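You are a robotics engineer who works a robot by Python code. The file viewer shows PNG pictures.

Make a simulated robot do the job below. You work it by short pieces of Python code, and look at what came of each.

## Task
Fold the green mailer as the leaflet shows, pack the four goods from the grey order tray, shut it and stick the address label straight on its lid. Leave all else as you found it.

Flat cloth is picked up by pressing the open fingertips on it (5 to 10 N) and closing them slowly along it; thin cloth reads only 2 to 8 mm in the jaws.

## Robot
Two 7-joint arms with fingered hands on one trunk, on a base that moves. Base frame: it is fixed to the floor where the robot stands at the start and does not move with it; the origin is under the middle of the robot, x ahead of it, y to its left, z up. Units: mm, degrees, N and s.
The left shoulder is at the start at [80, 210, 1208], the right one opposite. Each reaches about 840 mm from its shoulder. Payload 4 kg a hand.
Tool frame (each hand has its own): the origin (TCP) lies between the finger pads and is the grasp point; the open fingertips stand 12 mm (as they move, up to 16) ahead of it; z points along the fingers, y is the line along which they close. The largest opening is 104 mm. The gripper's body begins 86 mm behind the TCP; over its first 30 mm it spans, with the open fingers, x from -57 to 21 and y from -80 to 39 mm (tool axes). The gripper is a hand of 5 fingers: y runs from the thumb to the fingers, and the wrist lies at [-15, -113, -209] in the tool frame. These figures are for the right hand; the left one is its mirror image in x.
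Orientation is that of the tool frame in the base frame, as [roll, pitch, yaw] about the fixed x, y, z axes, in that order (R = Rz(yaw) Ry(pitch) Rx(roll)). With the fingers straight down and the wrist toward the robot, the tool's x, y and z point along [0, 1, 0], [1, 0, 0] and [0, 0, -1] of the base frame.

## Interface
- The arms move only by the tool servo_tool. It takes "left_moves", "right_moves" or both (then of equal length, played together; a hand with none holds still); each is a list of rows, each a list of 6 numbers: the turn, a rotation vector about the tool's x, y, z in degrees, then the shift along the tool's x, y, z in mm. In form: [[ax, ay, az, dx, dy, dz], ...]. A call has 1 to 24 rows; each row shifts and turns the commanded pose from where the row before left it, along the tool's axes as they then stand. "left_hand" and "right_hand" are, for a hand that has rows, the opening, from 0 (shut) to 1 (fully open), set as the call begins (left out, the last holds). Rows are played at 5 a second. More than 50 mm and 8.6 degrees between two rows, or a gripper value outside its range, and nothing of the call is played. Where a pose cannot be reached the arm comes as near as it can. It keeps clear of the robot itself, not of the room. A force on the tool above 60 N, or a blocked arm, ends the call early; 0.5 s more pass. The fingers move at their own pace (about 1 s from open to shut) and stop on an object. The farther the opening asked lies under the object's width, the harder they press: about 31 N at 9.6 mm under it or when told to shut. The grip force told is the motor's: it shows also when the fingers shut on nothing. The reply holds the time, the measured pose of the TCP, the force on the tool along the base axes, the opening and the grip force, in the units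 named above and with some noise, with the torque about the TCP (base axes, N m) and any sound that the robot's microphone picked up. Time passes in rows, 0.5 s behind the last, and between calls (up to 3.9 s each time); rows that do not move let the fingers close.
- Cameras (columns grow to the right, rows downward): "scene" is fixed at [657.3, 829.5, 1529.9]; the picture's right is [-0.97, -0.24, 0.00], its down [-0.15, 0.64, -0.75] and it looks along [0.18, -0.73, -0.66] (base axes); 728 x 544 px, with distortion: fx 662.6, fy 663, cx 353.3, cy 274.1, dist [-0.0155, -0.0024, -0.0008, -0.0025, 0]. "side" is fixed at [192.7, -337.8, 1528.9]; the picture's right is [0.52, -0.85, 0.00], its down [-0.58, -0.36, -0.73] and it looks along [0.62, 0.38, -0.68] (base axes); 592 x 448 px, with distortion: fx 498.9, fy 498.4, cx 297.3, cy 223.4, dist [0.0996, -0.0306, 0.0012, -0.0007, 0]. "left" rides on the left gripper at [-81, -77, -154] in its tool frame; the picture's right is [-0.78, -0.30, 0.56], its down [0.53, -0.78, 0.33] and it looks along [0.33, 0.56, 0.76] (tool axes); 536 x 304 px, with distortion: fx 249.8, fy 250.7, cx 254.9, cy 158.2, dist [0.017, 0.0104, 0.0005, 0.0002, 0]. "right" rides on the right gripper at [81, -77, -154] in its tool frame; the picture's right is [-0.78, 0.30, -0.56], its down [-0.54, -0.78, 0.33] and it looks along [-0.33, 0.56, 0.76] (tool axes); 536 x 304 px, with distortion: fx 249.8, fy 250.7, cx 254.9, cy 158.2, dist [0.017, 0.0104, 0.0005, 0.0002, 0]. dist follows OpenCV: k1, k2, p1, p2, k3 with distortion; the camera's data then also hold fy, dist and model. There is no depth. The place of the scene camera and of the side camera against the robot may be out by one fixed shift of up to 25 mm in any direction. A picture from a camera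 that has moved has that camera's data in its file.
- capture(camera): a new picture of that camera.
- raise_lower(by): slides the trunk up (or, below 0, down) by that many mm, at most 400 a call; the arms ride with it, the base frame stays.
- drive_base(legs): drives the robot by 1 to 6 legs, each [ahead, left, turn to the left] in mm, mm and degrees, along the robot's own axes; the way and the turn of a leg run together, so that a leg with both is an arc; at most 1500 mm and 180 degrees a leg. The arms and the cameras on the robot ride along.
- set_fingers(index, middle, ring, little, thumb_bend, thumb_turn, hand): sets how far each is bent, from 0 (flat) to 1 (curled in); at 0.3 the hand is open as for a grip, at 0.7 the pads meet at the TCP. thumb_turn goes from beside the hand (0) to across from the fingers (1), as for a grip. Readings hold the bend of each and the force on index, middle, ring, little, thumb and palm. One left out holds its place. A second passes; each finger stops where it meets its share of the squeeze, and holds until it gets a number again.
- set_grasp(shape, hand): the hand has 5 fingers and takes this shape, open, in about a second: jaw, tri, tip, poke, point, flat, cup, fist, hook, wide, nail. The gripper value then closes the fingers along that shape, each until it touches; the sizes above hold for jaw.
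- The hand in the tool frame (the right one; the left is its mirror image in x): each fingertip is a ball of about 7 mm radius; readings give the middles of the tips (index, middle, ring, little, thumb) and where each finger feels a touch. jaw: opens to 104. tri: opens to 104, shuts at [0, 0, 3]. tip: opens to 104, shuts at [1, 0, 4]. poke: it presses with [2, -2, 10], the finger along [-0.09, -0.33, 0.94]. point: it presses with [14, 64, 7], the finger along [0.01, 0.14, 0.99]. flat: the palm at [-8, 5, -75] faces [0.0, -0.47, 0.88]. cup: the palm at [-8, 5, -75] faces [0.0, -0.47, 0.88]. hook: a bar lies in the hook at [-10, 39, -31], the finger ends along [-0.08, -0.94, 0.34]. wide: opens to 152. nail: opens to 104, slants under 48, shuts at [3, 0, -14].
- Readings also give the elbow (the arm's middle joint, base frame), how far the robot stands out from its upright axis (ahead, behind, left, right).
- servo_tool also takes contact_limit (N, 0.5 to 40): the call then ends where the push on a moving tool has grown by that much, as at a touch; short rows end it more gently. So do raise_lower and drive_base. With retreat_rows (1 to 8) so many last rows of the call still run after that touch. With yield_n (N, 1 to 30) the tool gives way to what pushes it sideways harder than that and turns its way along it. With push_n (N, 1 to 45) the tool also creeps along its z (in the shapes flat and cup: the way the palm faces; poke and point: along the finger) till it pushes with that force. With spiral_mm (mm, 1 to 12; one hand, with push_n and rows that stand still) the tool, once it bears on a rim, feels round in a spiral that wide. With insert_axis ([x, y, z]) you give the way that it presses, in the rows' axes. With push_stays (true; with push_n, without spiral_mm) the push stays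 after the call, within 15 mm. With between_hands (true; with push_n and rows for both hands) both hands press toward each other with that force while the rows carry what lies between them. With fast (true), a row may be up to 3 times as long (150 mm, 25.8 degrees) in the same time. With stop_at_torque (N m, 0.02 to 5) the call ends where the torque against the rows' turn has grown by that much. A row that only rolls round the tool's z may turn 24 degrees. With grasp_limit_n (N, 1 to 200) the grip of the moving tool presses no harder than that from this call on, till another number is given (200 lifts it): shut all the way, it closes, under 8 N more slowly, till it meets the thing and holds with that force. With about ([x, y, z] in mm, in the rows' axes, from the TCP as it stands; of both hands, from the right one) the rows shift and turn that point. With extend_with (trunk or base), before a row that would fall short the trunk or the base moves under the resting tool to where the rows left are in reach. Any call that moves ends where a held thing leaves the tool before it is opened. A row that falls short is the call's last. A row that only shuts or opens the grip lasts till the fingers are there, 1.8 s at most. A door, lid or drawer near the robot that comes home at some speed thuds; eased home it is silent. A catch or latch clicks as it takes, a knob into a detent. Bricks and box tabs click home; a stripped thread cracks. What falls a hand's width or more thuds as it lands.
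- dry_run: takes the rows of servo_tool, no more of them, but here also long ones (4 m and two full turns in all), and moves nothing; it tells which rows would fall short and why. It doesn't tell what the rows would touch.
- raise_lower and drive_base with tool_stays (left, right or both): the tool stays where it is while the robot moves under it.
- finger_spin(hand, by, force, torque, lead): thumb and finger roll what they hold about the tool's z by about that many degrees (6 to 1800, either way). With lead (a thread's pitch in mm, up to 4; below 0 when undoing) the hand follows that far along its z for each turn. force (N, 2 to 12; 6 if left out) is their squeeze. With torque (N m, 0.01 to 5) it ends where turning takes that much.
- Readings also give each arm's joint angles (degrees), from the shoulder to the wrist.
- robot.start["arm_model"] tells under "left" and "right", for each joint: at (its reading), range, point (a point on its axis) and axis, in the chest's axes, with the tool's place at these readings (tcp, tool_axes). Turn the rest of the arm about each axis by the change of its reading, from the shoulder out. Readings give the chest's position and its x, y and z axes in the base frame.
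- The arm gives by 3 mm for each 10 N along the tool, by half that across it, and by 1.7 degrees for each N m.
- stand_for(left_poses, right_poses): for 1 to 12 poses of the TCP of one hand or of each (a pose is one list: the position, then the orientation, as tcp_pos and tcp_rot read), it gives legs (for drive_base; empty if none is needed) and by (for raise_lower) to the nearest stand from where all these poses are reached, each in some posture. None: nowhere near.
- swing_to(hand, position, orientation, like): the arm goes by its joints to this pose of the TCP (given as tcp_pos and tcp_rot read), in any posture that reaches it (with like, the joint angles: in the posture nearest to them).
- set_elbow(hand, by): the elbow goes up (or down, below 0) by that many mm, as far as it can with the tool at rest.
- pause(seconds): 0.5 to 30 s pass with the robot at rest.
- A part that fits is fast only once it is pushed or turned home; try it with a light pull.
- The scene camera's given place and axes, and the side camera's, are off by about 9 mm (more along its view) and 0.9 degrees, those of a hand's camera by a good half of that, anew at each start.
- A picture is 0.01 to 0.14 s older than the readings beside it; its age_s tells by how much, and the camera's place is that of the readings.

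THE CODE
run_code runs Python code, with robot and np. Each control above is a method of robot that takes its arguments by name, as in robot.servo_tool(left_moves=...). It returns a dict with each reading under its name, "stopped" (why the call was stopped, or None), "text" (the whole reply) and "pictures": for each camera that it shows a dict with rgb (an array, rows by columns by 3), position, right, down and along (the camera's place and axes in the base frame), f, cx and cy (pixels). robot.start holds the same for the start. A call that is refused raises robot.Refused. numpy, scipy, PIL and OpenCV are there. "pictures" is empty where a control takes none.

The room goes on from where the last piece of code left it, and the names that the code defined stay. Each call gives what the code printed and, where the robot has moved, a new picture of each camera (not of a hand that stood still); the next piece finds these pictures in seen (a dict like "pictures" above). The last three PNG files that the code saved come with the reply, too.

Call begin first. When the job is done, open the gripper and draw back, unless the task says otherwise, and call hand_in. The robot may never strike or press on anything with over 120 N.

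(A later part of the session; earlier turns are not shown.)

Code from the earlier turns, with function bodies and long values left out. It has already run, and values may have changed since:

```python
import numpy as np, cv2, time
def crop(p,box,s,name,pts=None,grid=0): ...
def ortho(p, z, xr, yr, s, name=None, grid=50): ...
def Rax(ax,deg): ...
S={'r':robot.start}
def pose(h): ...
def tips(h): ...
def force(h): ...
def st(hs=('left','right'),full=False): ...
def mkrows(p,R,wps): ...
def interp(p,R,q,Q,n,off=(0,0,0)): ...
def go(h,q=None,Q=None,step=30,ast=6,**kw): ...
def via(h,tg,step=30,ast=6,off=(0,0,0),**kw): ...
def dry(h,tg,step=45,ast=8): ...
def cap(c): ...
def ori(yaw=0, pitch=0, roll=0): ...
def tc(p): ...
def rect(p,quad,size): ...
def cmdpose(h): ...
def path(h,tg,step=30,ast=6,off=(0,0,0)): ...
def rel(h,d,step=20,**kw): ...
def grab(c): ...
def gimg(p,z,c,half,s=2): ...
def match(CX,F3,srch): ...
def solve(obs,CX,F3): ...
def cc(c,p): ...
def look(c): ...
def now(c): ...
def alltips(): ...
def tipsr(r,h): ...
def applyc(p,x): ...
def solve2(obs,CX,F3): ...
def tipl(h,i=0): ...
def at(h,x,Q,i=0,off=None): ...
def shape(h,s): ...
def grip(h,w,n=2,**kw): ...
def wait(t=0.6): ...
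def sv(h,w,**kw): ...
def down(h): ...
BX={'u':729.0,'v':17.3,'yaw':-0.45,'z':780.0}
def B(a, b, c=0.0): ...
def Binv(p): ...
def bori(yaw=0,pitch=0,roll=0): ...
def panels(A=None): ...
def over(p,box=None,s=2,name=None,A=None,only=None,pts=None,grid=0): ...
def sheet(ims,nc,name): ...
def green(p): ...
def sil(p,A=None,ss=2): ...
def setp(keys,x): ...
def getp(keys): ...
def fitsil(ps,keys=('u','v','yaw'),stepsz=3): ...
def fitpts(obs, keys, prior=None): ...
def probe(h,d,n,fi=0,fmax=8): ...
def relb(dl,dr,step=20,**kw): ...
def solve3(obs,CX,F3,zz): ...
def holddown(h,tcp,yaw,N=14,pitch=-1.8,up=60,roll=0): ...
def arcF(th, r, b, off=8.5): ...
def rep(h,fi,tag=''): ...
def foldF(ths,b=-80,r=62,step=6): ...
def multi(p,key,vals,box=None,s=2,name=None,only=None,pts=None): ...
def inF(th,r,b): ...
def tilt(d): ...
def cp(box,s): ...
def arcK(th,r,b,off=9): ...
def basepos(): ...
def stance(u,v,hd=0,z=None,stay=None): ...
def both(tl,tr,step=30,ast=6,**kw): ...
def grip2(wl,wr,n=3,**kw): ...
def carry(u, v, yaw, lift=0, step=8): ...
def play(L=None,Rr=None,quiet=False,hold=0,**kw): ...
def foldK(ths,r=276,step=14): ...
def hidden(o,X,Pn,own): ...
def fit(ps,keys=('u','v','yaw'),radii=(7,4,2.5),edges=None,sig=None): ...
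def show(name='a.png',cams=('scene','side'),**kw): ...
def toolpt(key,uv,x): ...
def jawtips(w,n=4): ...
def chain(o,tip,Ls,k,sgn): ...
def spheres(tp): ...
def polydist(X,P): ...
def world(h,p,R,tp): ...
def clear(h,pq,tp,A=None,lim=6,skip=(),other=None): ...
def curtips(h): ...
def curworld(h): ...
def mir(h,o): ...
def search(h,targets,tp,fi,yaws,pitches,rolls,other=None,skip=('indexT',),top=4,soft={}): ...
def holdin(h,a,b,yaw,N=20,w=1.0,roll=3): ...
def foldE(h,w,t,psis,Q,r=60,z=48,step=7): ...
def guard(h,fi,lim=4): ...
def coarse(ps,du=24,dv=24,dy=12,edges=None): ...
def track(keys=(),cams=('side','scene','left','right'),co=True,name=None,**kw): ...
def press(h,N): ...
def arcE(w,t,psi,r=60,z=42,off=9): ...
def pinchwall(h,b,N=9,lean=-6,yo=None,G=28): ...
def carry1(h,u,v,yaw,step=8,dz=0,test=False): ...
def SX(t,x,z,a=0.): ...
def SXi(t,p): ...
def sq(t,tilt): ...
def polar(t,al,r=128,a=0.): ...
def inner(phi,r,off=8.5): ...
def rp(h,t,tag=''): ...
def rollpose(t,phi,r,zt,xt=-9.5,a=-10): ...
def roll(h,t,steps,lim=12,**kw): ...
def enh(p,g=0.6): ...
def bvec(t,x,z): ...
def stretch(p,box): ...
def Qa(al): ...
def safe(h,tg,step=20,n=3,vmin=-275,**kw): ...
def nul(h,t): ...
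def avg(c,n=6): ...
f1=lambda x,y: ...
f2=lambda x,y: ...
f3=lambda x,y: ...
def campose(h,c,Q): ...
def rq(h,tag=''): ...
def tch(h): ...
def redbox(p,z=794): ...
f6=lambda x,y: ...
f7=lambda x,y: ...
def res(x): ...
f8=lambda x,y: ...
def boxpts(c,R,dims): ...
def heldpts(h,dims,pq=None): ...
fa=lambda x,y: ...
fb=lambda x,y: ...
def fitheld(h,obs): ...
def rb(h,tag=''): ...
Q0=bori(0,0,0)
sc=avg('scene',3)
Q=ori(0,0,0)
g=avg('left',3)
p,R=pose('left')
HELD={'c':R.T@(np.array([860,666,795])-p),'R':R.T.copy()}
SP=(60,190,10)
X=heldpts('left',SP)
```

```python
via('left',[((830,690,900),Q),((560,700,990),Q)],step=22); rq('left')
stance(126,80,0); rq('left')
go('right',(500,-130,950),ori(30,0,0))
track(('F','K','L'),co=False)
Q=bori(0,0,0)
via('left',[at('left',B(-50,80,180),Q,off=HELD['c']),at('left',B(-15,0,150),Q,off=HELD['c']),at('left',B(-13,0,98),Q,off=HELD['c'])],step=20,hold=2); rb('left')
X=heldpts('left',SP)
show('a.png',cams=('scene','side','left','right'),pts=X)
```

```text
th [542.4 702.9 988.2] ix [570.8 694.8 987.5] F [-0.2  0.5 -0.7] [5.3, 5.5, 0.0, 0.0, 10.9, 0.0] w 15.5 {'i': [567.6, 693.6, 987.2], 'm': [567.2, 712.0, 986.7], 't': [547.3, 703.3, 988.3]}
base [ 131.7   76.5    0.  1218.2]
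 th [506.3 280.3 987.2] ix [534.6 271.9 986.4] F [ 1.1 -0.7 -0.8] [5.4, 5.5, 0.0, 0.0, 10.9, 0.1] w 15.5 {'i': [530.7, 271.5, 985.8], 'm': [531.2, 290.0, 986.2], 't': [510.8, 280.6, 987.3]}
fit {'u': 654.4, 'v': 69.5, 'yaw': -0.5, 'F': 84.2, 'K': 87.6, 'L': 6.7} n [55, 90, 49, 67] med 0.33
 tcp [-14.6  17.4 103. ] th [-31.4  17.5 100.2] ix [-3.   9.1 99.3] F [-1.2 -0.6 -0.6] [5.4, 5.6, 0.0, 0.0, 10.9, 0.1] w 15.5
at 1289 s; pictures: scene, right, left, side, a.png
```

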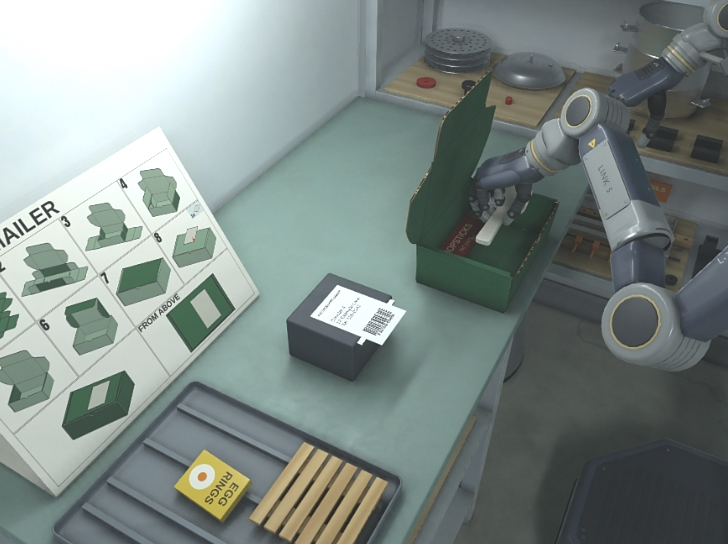

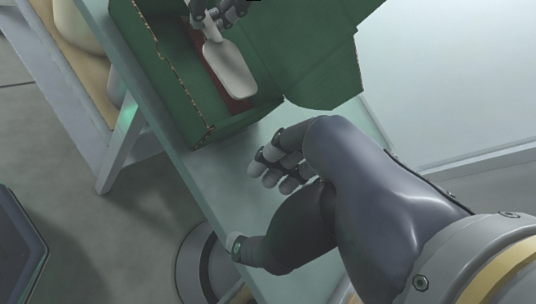

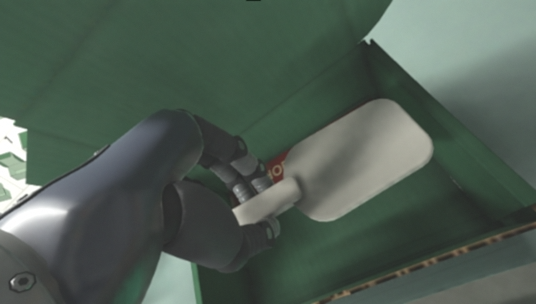

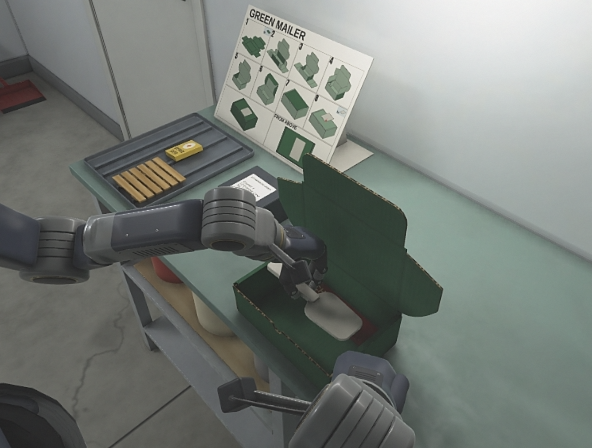

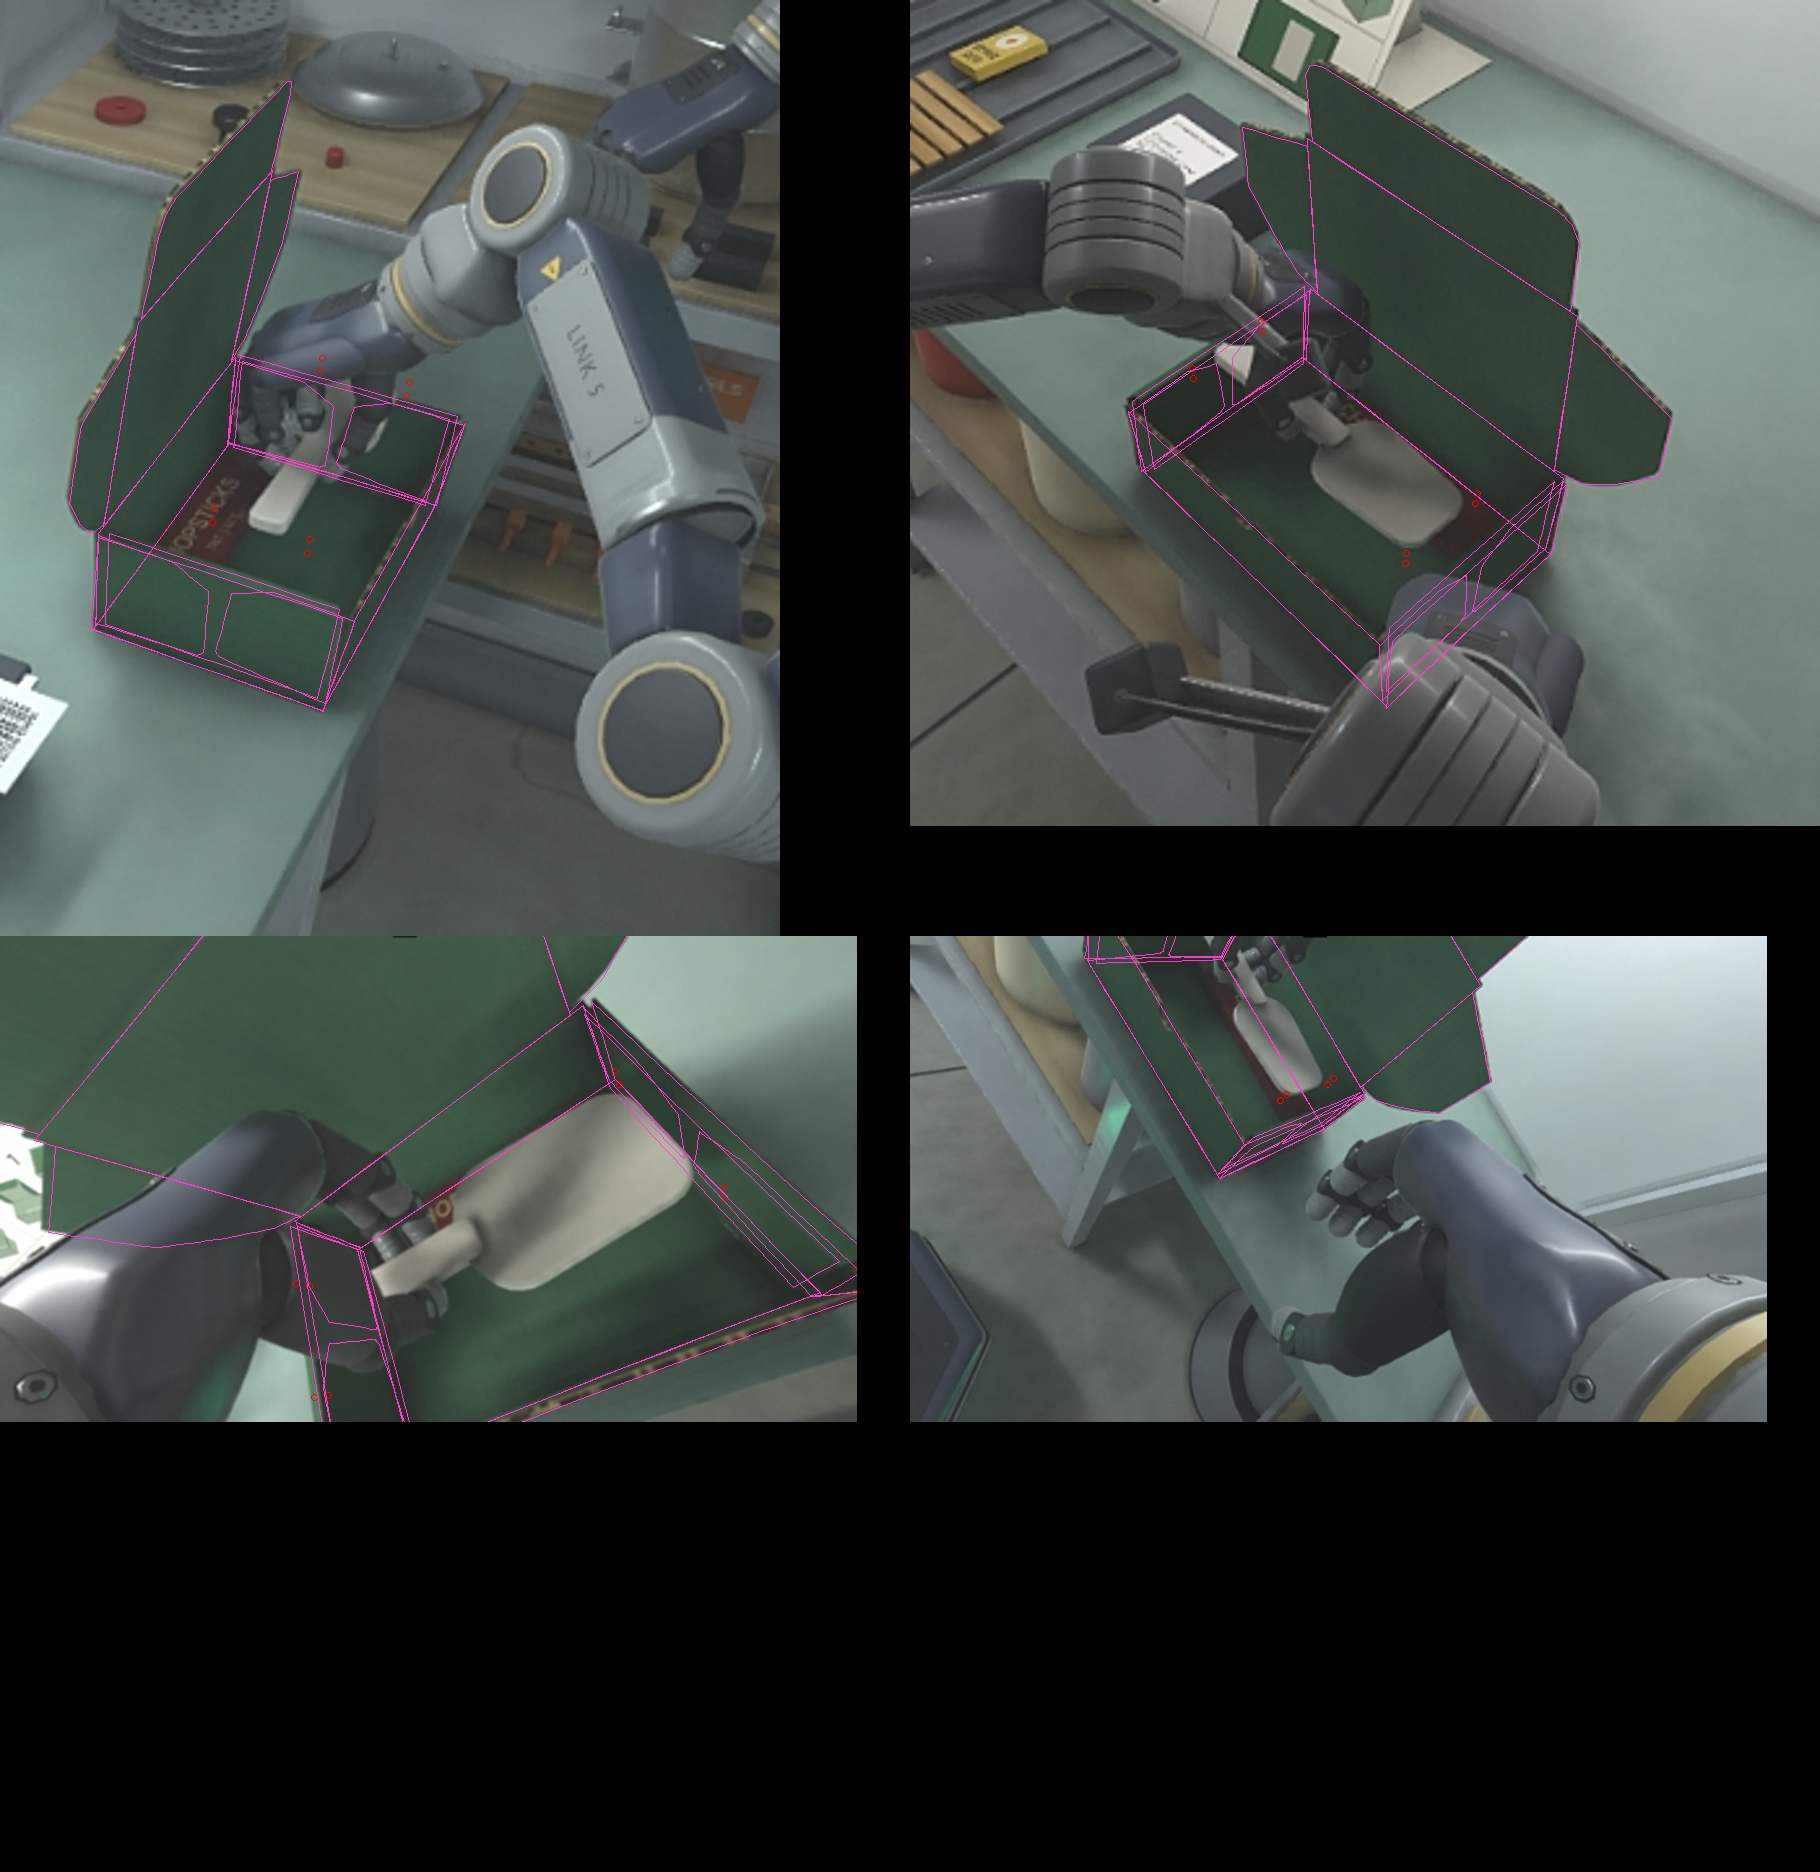

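```python
BX['u']=656.3
via('left',[at('left',B(-13,0,22),Q,off=HELD['c'])],step=6,hold=1); rb('left'); guard('left',0,14)
p0,R0=pose('left')
for i in range(1,10):
    go('left',p0+[0,0,-1.7*i],Q,hold=1)
    if force('left')[2]>1.6: break
rb('left',i)
rel('left',(0,0,0.8),hold=4,left_hand=0.32); rb('left','open')
rel('left',(0,0,60),step=8,hold=1); rb('left','up')
track(('F','K','L'),co=False)
p=avg('left',3); ortho(p,788,(560,760),(-70,210),4,'a.png',grid=20)
```

```text
tcp [-11.9  18.5  26.4] th [-28.7  18.4  23.6] ix [-0.3 10.4 22.7] F [-0.2  0.1 -1.2] [5.4, 5.8, 0.0, 0.1, 11.2, 0.0] w 15.6
8 tcp [-11.7  19.5  14.8] th [-29.2  18.6  12.8] ix [ 0.4 11.7 11.5] F [-0.5 -0.5  3.8] [7.7, 8.7, 0.1, 0.0, 13.6, 0.1] w 15.7
open tcp [-11.8  18.9  15. ] th [-36.2  19.3  12.4] ix [13.1  9.4 10.9] F [-1.1  0.5  4.2] [0.4, 0.8, 0.0, 0.1, 3.1, 0.0] w 33.6
up tcp [-11.3  18.4  72.9] th [-36.7  18.6  70. ] ix [13.5  9.5 69.3] F [0.  0.6 0.3] [0.0, 0.1, 0.0, 0.0, 0.0, 0.1] w 33.7
fit {'u': 659.4, 'v': 70.1, 'yaw': -1.6, 'F': 84.4, 'K': 87.6, 'L': 6.6} n [58, 82, 24, 61] med 0.41
at 1303 s; pictures: scene, left, side, a.png
```

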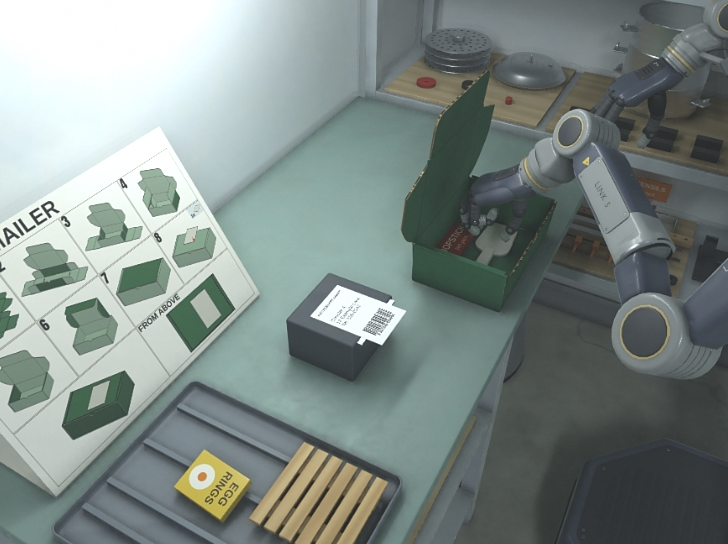

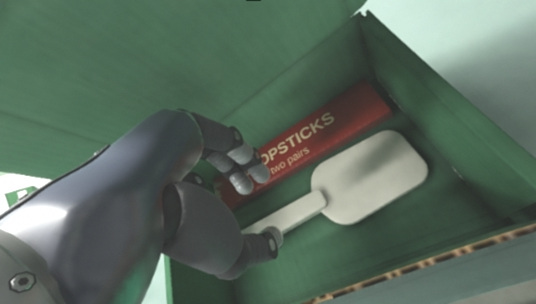

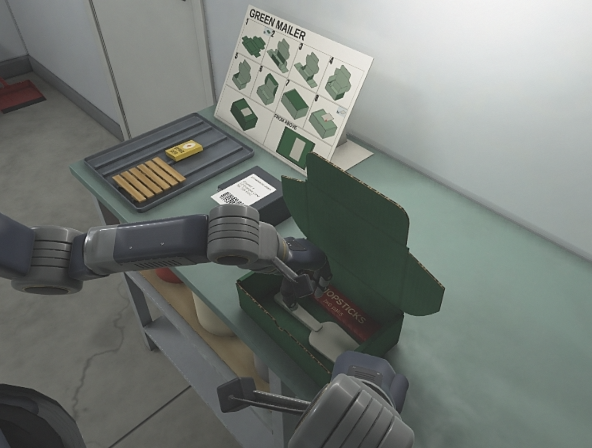

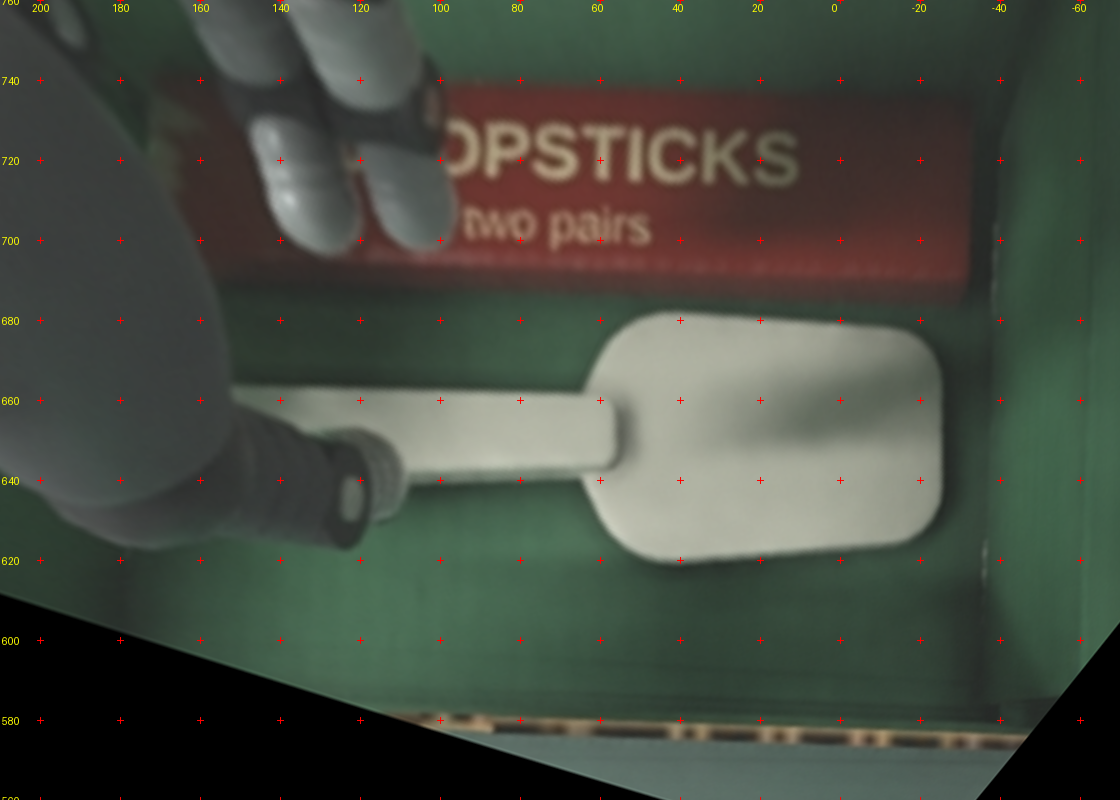

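```python
via('left',[(B(-20,18,140),Q),((520,310,1000),ori(-20,0,0))],step=25)
rel('right',(-40,0,20))
stance(150,420,0)
shape('left','wide'); grip('left',1.0,2,grasp_limit_n=200)
for w in (1.0,0.93,0.86,0.79):
    grip('left',w,3); print(w,S['r']['left_gripper_width'],curtips('left').tolist())
grip('left',0.93,3)
Q=ori(-90,0,0)
print(dry('left',[((660,625,900),Q),((660,625,790),Q)]))
via('left',[((640,640,960),ori(-60,0,0)),((690,630,880),Q)],step=25,hold=2); st('left',True)
g=avg('left',3)
sheet([ortho(g,800,(580,760),(520,720),4.5,grid=20),ortho(g,795,(580,760),(520,720),4.5,grid=20)],2,'a.png')
```

```text
base [ 146.   422.4    0.3 1219.3]
1.0 151.9 [[5.9, 81.7, -14.1], [-11.4, 82.9, -12.9], [-26.3, 83.2, -15.9], [-45.6, 77.8, -38.2], [-0.3, -83.3, -15.4]]
0.93 140.6 [[5.6, 76.4, -10.3], [-10.6, 77.7, -9.0], [-27.3, 77.9, -12.8], [-44.8, 74.4, -34.1], [-1.0, -78.0, -9.2]]
0.86 129.8 [[6.3, 71.1, -4.4], [-11.6, 71.4, -4.1], [-28.3, 73.2, -8.0], [-43.6, 69.2, -29.8], [0.5, -73.1, -5.6]]
0.79 119.0 [[6.2, 67.1, -2.1], [-11.5, 67.2, 0.0], [-27.7, 68.3, -4.3], [-43.1, 64.1, -25.6], [0.3, -66.9, -2.6]]
every row is in reach
left fingertips at the last pose, as now bent (base frame): [[773.0, 360.0, 799.0], [790.0, 354.0, 797.0], [806.0, 350.0, 803.0], [823.0, 351.0, 823.0], [819.0, 509.0, 799.0]]
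L p [690.2 630.5 879.5] rot [  0.2  -0.3 -90. ] F [-0.8  1.3  0.4] w 141.6 ff [0.0, 0.0, 0.0, 0.0, 0.0, 0.1]
   j [34.4, 53.7, -47.3, 57.6, 73.9, -94.0, -81.9] elbow [ 408.2  776.3 1031.5] 
   tips [[683.6, 554.0, 890.0], [701.7, 552.4, 887.5], [718.2, 552.4, 893.2], [733.4, 558.7, 912.5], [689.8, 709.7, 888.9]]
at 1320 s; pictures: scene, right, left, side, a.png
```

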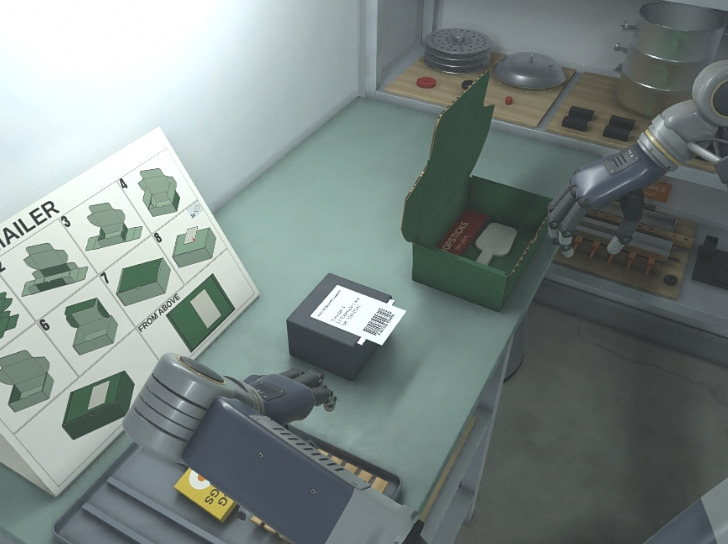

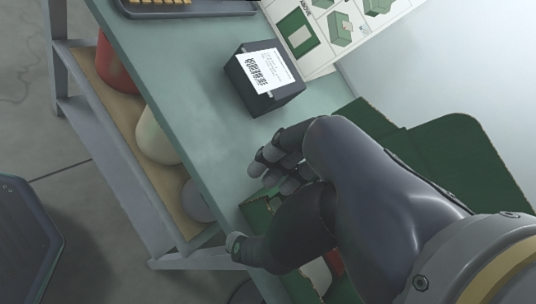

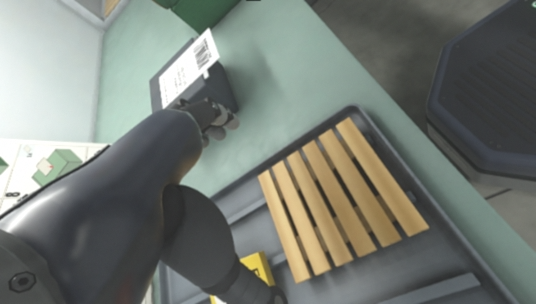

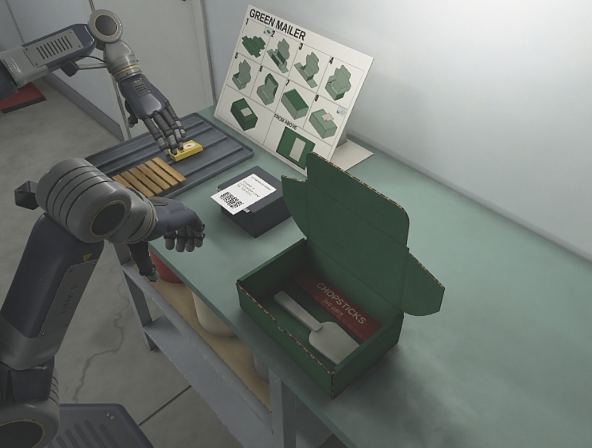

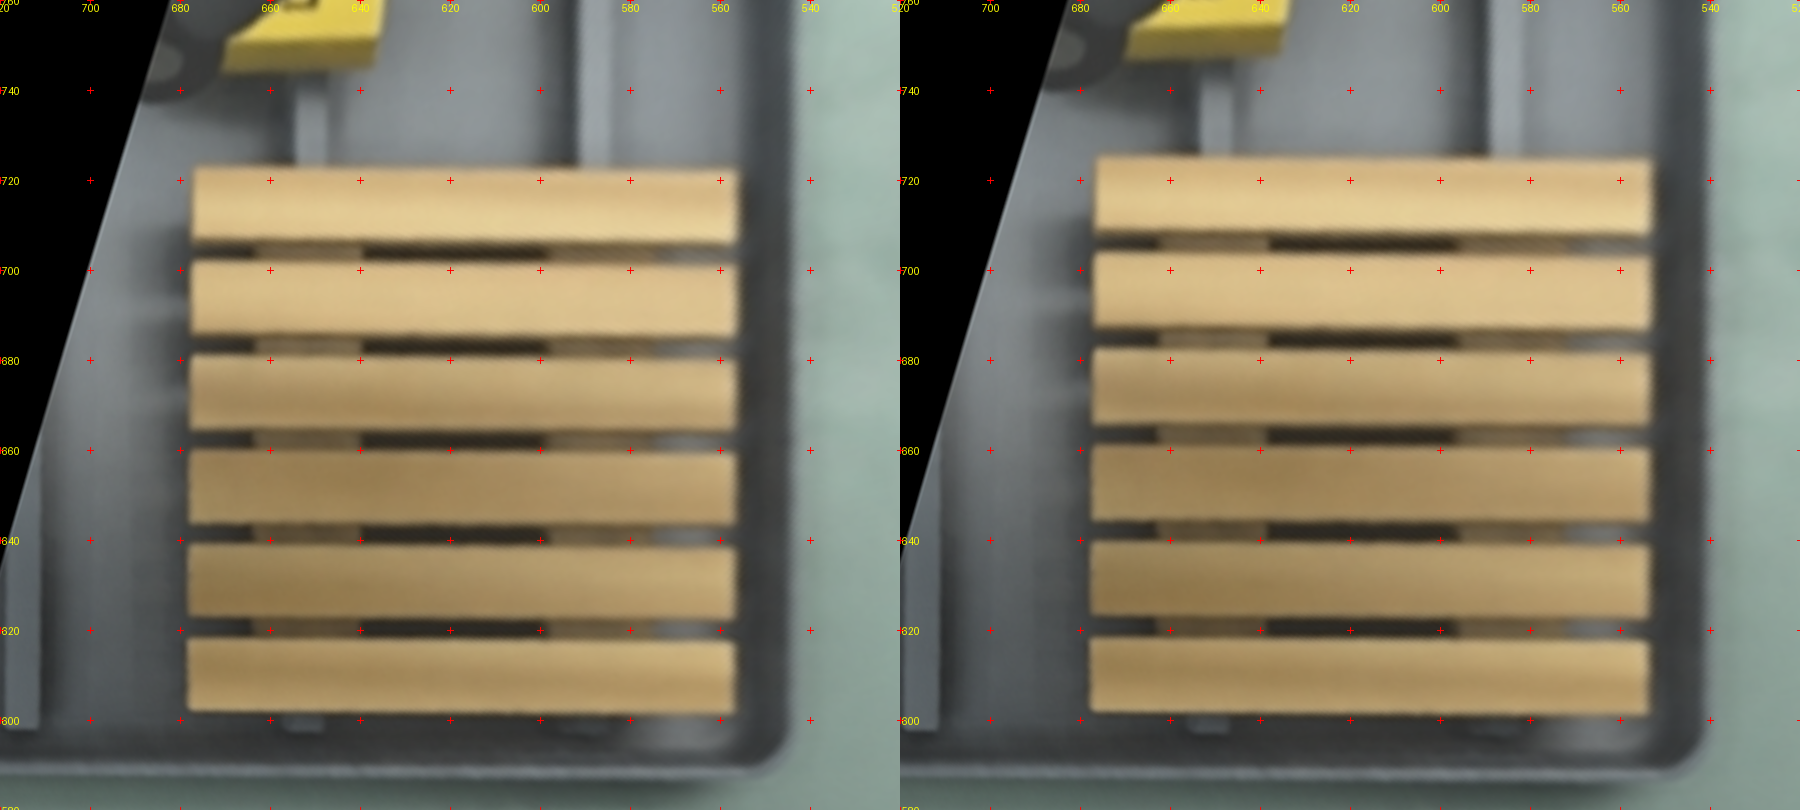

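```python
WT={0.93:[[5.6,76.4,-10.3],[-10.6,77.7,-9.0],[-27.3,77.9,-12.8],[-44.8,74.4,-34.1],[-1.0,-78.0,-9.2]],0.86:[[6.3,71.1,-4.4],[-11.6,71.4,-4.1],[-28.3,73.2,-8.0],[-43.6,69.2,-29.8],[0.5,-73.1,-5.6]]}
for a in (0,5):
  for z in (19,60,100,140):
    print(a,z,{k:v for k,v in clear('left',(B(a,0,z),bori(-90,0,0)),WT[0.86],lim=14).items() if 'base' not in k and 'table' not in k})
```

```text
0 19 {'wrist-L': 0, 'wrist-T': -1, 'wrist-DL': 1}
0 60 {'palm-L': 14, 'wrist-L': 7, 'wrist-T': -5, 'wrist-DL': 13}
0 100 {'palm-L': 11, 'palm-T': 11, 'wrist-T': -4}
0 140 {'little-L': 11, 'palm-L': 10, 'little-T': 11, 'palm-T': 6, 'wrist-T': 3}
5 19 {'palm-L': 12, 'wrist-L': -5, 'wrist-T': -6, 'wrist-DL': -4}
5 60 {'little-L': 12, 'palm-L': 9, 'wrist-L': 2, 'wrist-T': -10, 'wrist-DL': 9}
5 100 {'little-L': 9, 'palm-L': 6, 'wrist-L': 10, 'palm-T': 7, 'wrist-T': -9}
5 140 {'little-L': 6, 'palm-L': 5, 'little-T': 6, 'palm-T': 1, 'wrist-T': -2}
at 1320 s; pictures: none, as the robot has not moved
```

```python
Q=Rax('y',-2.5)@ori(-90,0,0)
via('left',[((661,622.4,830),Q),((661,622.4,803),Q)],step=10,hold=2,left_hand=0.90); rq('left'); print(tips('left'))
via('left',[((661,622.4,795.7),Q)],step=2.5,hold=2); rq('left'); print(tips('left')); guard('left',0,3)
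for w in (0.86,0.82):
    grip('left',w,3); rq('left',w); guard('left',0,6)
grip('left',0.68,6,grasp_limit_n=14); rq('left','shut'); print(tips('left'))
```

```text
th [661.  698.9 808.2] ix [653.  548.2 807.6] F [-0.1  0.3 -0.2] [0.0, 0.0, 0.1, 0.0, 0.0, 0.0] w 139.9 {}
[[653.  548.2 807.6]
 [670.7 546.7 807.5]
 [687.3 546.9 811.4]
 [703.1 551.5 833.4]
 [661.  698.9 808.2]]
 th [661.6 698.3 806.4] ix [653.1 547.6 805.3] F [ 0.4 -0.2  0.5] [0.0, 0.0, 0.0, 0.0, 0.0, 0.0] w 139.9 {}
[[653.1 547.6 805.3]
 [670.8 546.1 805.2]
 [687.4 546.1 809.2]
 [703.1 550.6 831.3]
 [661.6 698.3 806.4]]
0.86 th [659.7 695.9 804.6] ix [653.6 550.2 803.3] F [0.3 0.5 0.4] [0.0, 0.0, 0.1, 0.0, 0.0, 0.0] w 130.1 {}
0.82 th [660.9 692.7 801.6] ix [655.3 553.7 800.8] F [-0.2 -0.1 -0.1] [0.0, 0.0, 0.1, 0.0, 0.0, 0.1] w 125.8 {}
shut th [660.1 681.  797.8] ix [655.5 560.9 799.4] F [ 0.  -1.6  5.4] [5.1, 1.7, 0.0, 0.0, 36.7, 0.0] w 104.8 {'i': [654.4, 567.4, 801.4], 'm': [672.3, 566.3, 798.0], 't': [660.1, 680.6, 799.4]}
[[655.5 560.9 799.4]
 [673.5 561.8 797.3]
 [689.7 560.4 803.8]
 [703.6 570.4 819.1]
 [660.1 681.  797.8]]
at 1328 s; pictures: scene, left, side
```

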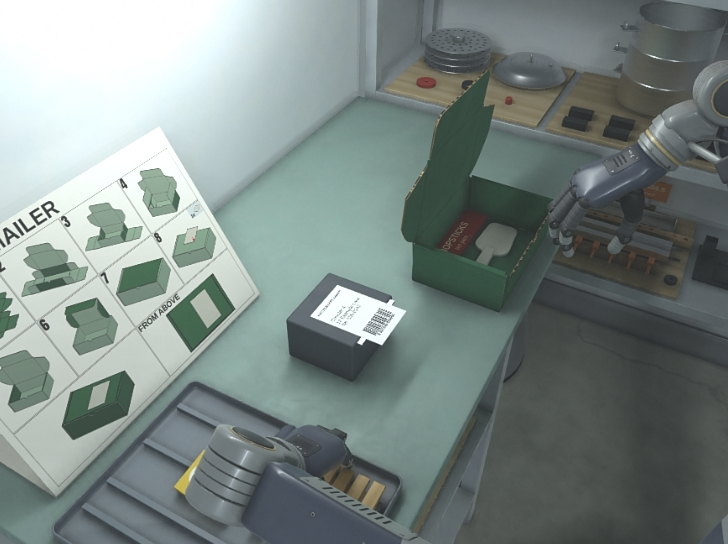

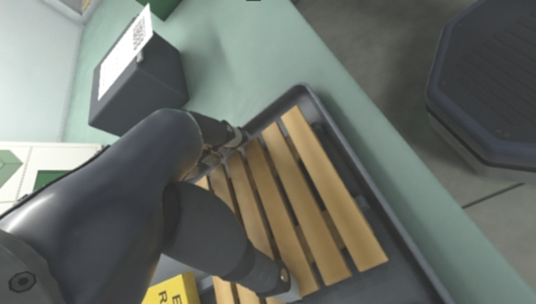

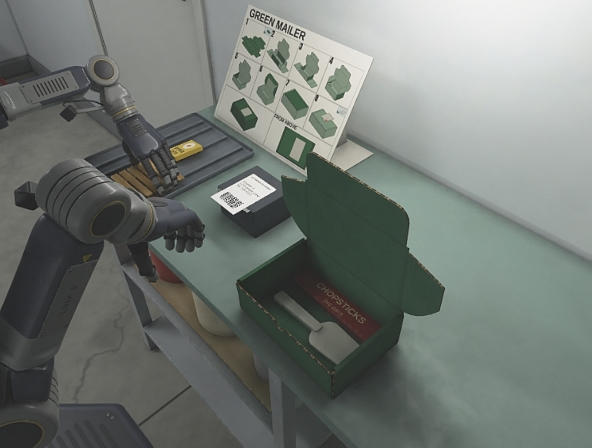

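```python
g=avg('left',4); sd=avg('side',4)
sheet([crop(g,(170,90,420,304),4,None),crop(sd,(110,130,210,215),9,None)],2,'a.png')
ortho(g,800,(580,760),(520,720),4.5,'b.png',grid=20)
print(S['r']['text'][:900])
```

```text
t: 1328.4
left_tcp_pos: [800.1, 430.5, 800.0]
left_tcp_rot: [179.8, -2.4, -15.0]
left_wrist_force: [-0.4, -1.6, 5.4]
left_mean force: [-0.13, -0.13, 2.17]
left_torque: [-0.19, 0.11, 0.01]
left_gripper_width: 104.8
left_finger_force: 5.0
left_shape: wide
left_bend: [0.28, 0.29, 0.28, 0.34, 0.33, 0.97]
left_finger forces: [5.1, 1.7, 0.0, 0.0, 36.7, 0.0]
left_fingertips: [[-5.9, 62.0, 0.6], [12.0, 61.1, 3.4], [28.4, 62.5, -2.4], [42.9, 52.6, -17.1], [-1.4, -58.1, 1.9]]
left_touch: [[-7.0, 55.5, -1.5], [10.8, 56.6, 2.7], -, -, [-1.3, -57.7, 0.3]]
left_joint angles: [37.9, 42.5, -49.8, 60.3, 68.1, -86.5, -88.5]
left_elbow: [551.9, 643.1, 986.4]
right_tcp_pos: [518.2, 84.9, 971.5]
right_tcp_rot: [179.7, 0.1, 105.4]
right_wrist_force: [0.2, 1.0, 0.0]
right_mean force: [0.07, -0.09, 0.33]
right_torque: [-0.01, -0.06, -0.02]
right_gripper_width: 46.8
right_finger_force: 0.0
right_shape: jaw
right
at 1328 s; pictures: a.png, b.png
```

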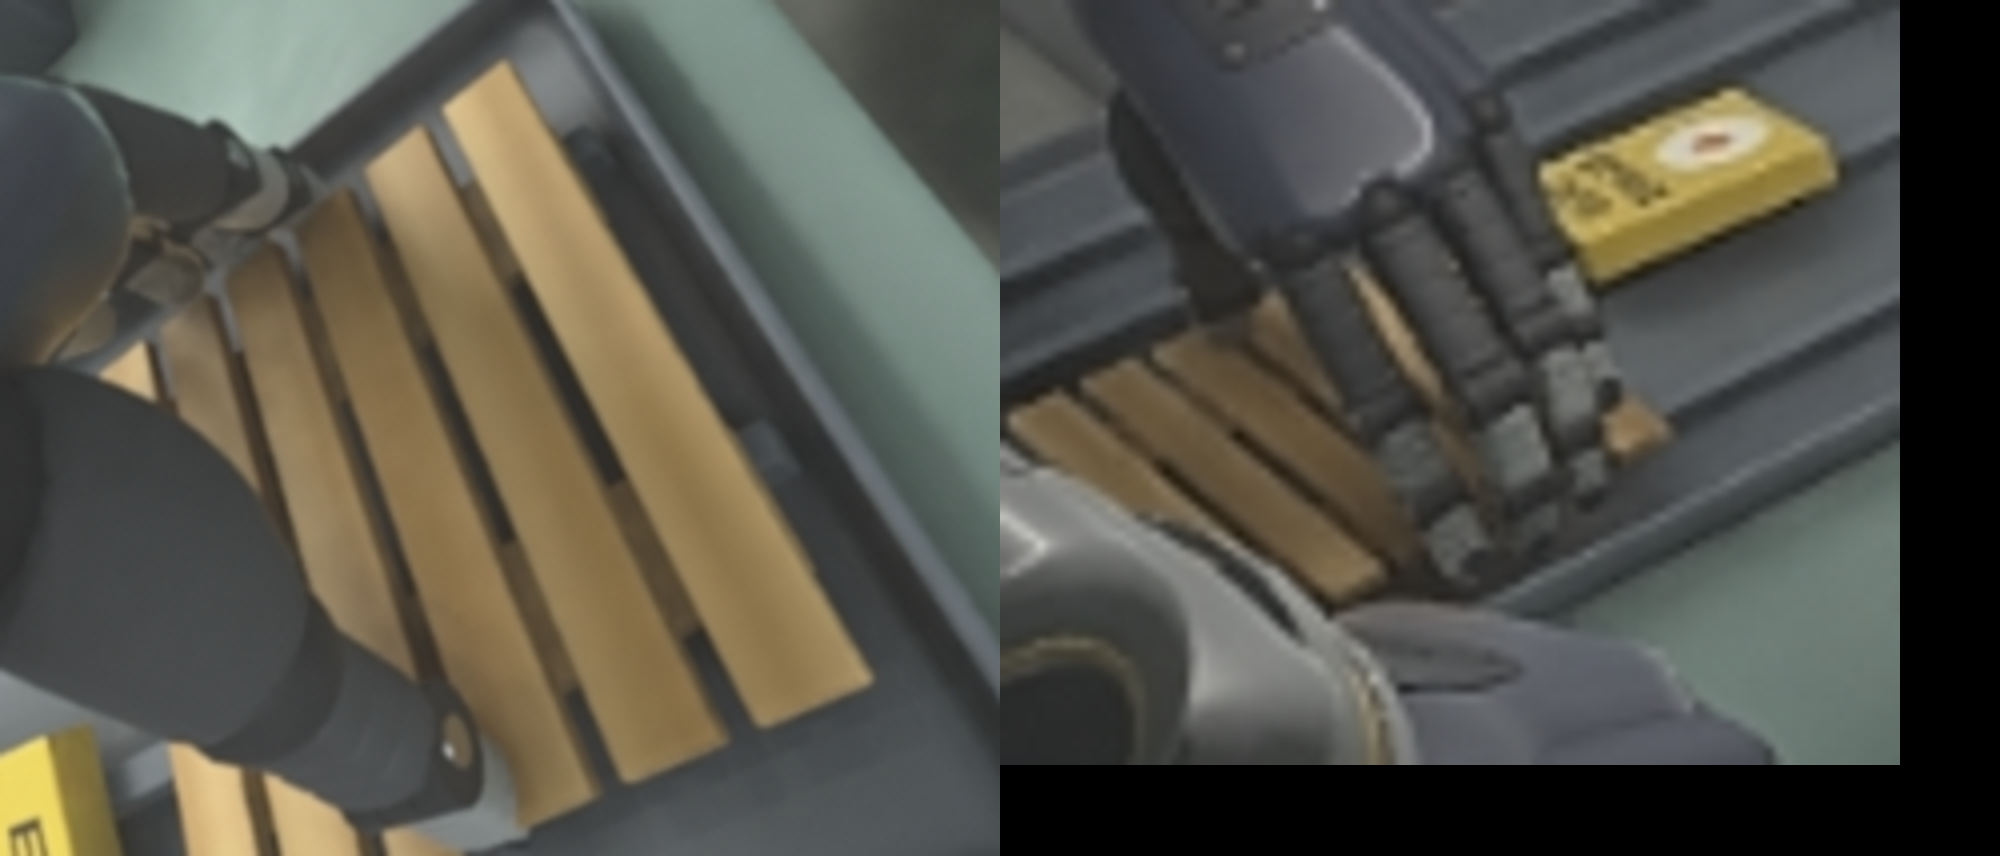

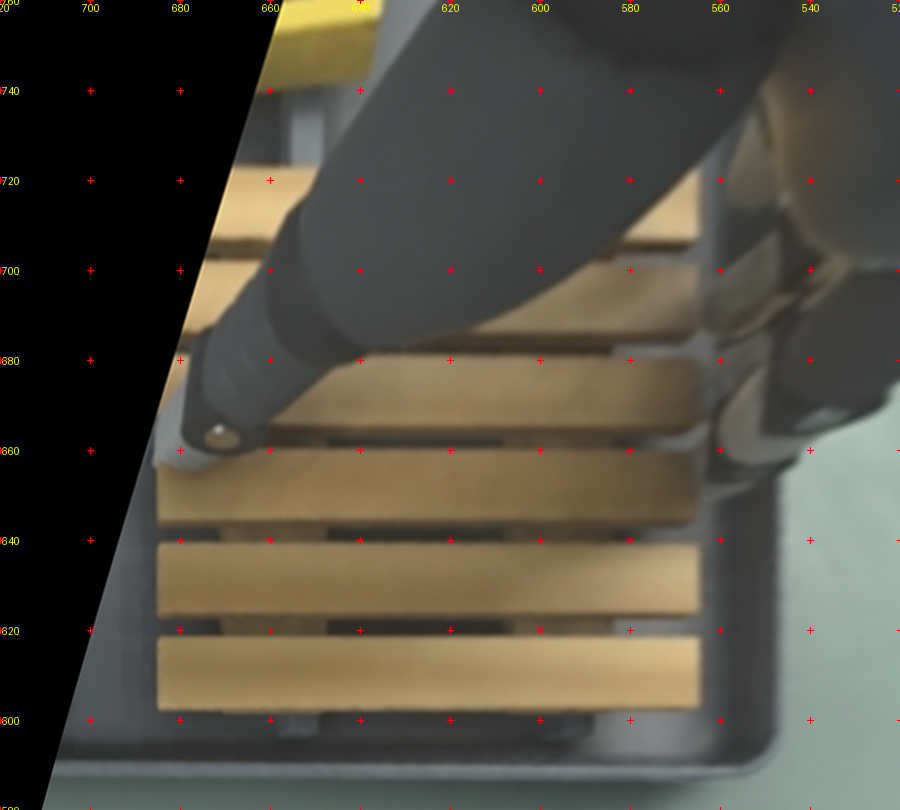

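```python
def trivedge():
    g=look('left'); im=np.array(ortho(g,800,(604,616),(540,720),4,grid=0)).astype(float); m=((im[...,0]-im[...,2])>35).mean(0)>0.5
    x=np.where(m)[0]; return 720-x[0]/4,720-x[-1]/4
print(trivedge())
rel('left',(0,-2,0.5),hold=4,left_hand=0.76,grasp_limit_n=200); rq('left','o1'); print(trivedge())
```

```text
(np.float64(685.0), np.float64(564.5))
o1 th [660.2 684.6 798.3] ix [656.2 553.  798.4] F [ 0.  -0.4 -0.1] [0.0, 0.1, 0.1, 0.0, 35.2, 0.0] w 116.8 {'t': [660.4, 682.9, 800.6]}
(np.float64(689.25), np.float64(569.0))
at 1330 s; pictures: scene, left, side
```

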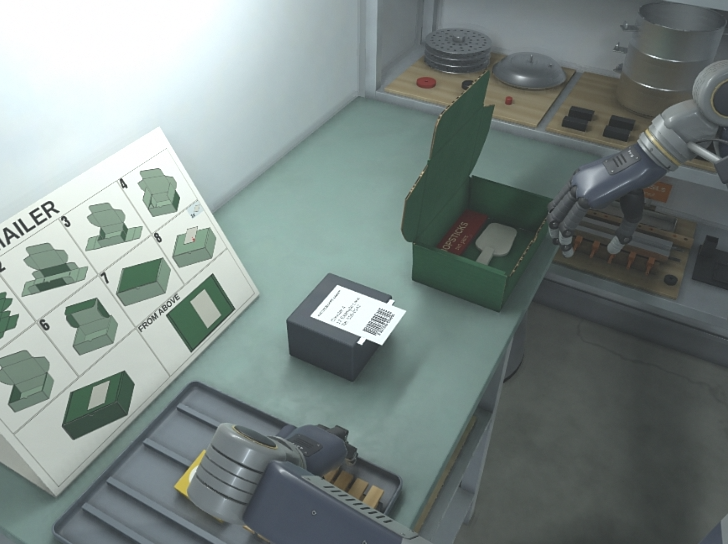

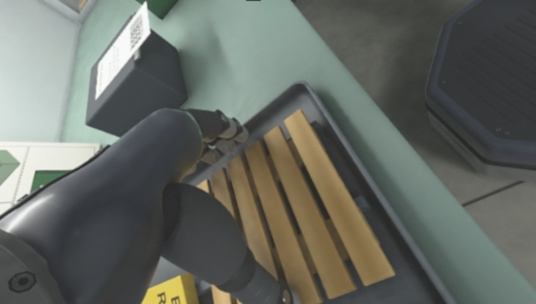

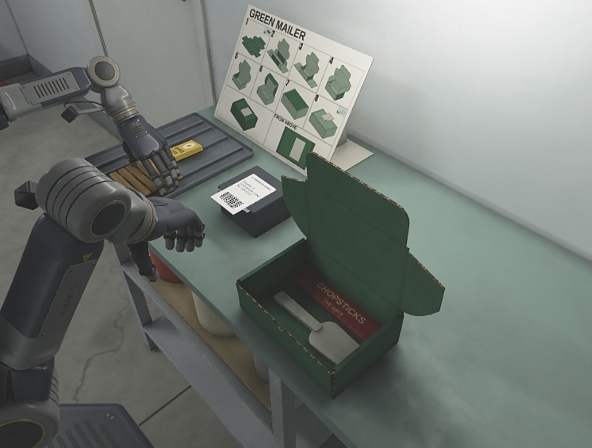

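```python
th=tips('left')[4].copy(); p,R=pose('left'); o=tipl('left',4)
Q=Rax('y',-2.5)@ori(-90,-8,0)
via('left',[at('left',th+[0,-2,0],Q,off=o)],ast=2,step=3,off=o,hold=2); rq('left'); print(trivedge())
via('left',[at('left',th+[0,-11,0],Q,off=o)],step=2.5,hold=2); rq('left'); print(trivedge())
g=avg('left',3); sd=avg('side',3)
sheet([crop(g,(170,90,420,304),3.8,None),crop(sd,(110,130,210,215),9,None)],2,'a.png')
```

```text
th [660.3 680.4 800.4] ix [654.7 552.2 818.4] F [ 0.4  0.  -0.8] [0.0, 0.0, 0.0, 0.0, 35.8, 0.1] w 115.5 {'t': [660.2, 680.9, 802.2]}
(np.float64(687.5), np.float64(565.25))
 th [660.3 671.8 798.3] ix [655.6 544.  816.8] F [ 0.4 -0.8  0. ] [0.1, 0.0, 0.0, 0.0, 36.0, 0.0] w 116.1 {'t': [660.5, 673.3, 800.1]}
(np.float64(678.25), np.float64(555.25))
at 1333 s; pictures: scene, left, side, a.png
```

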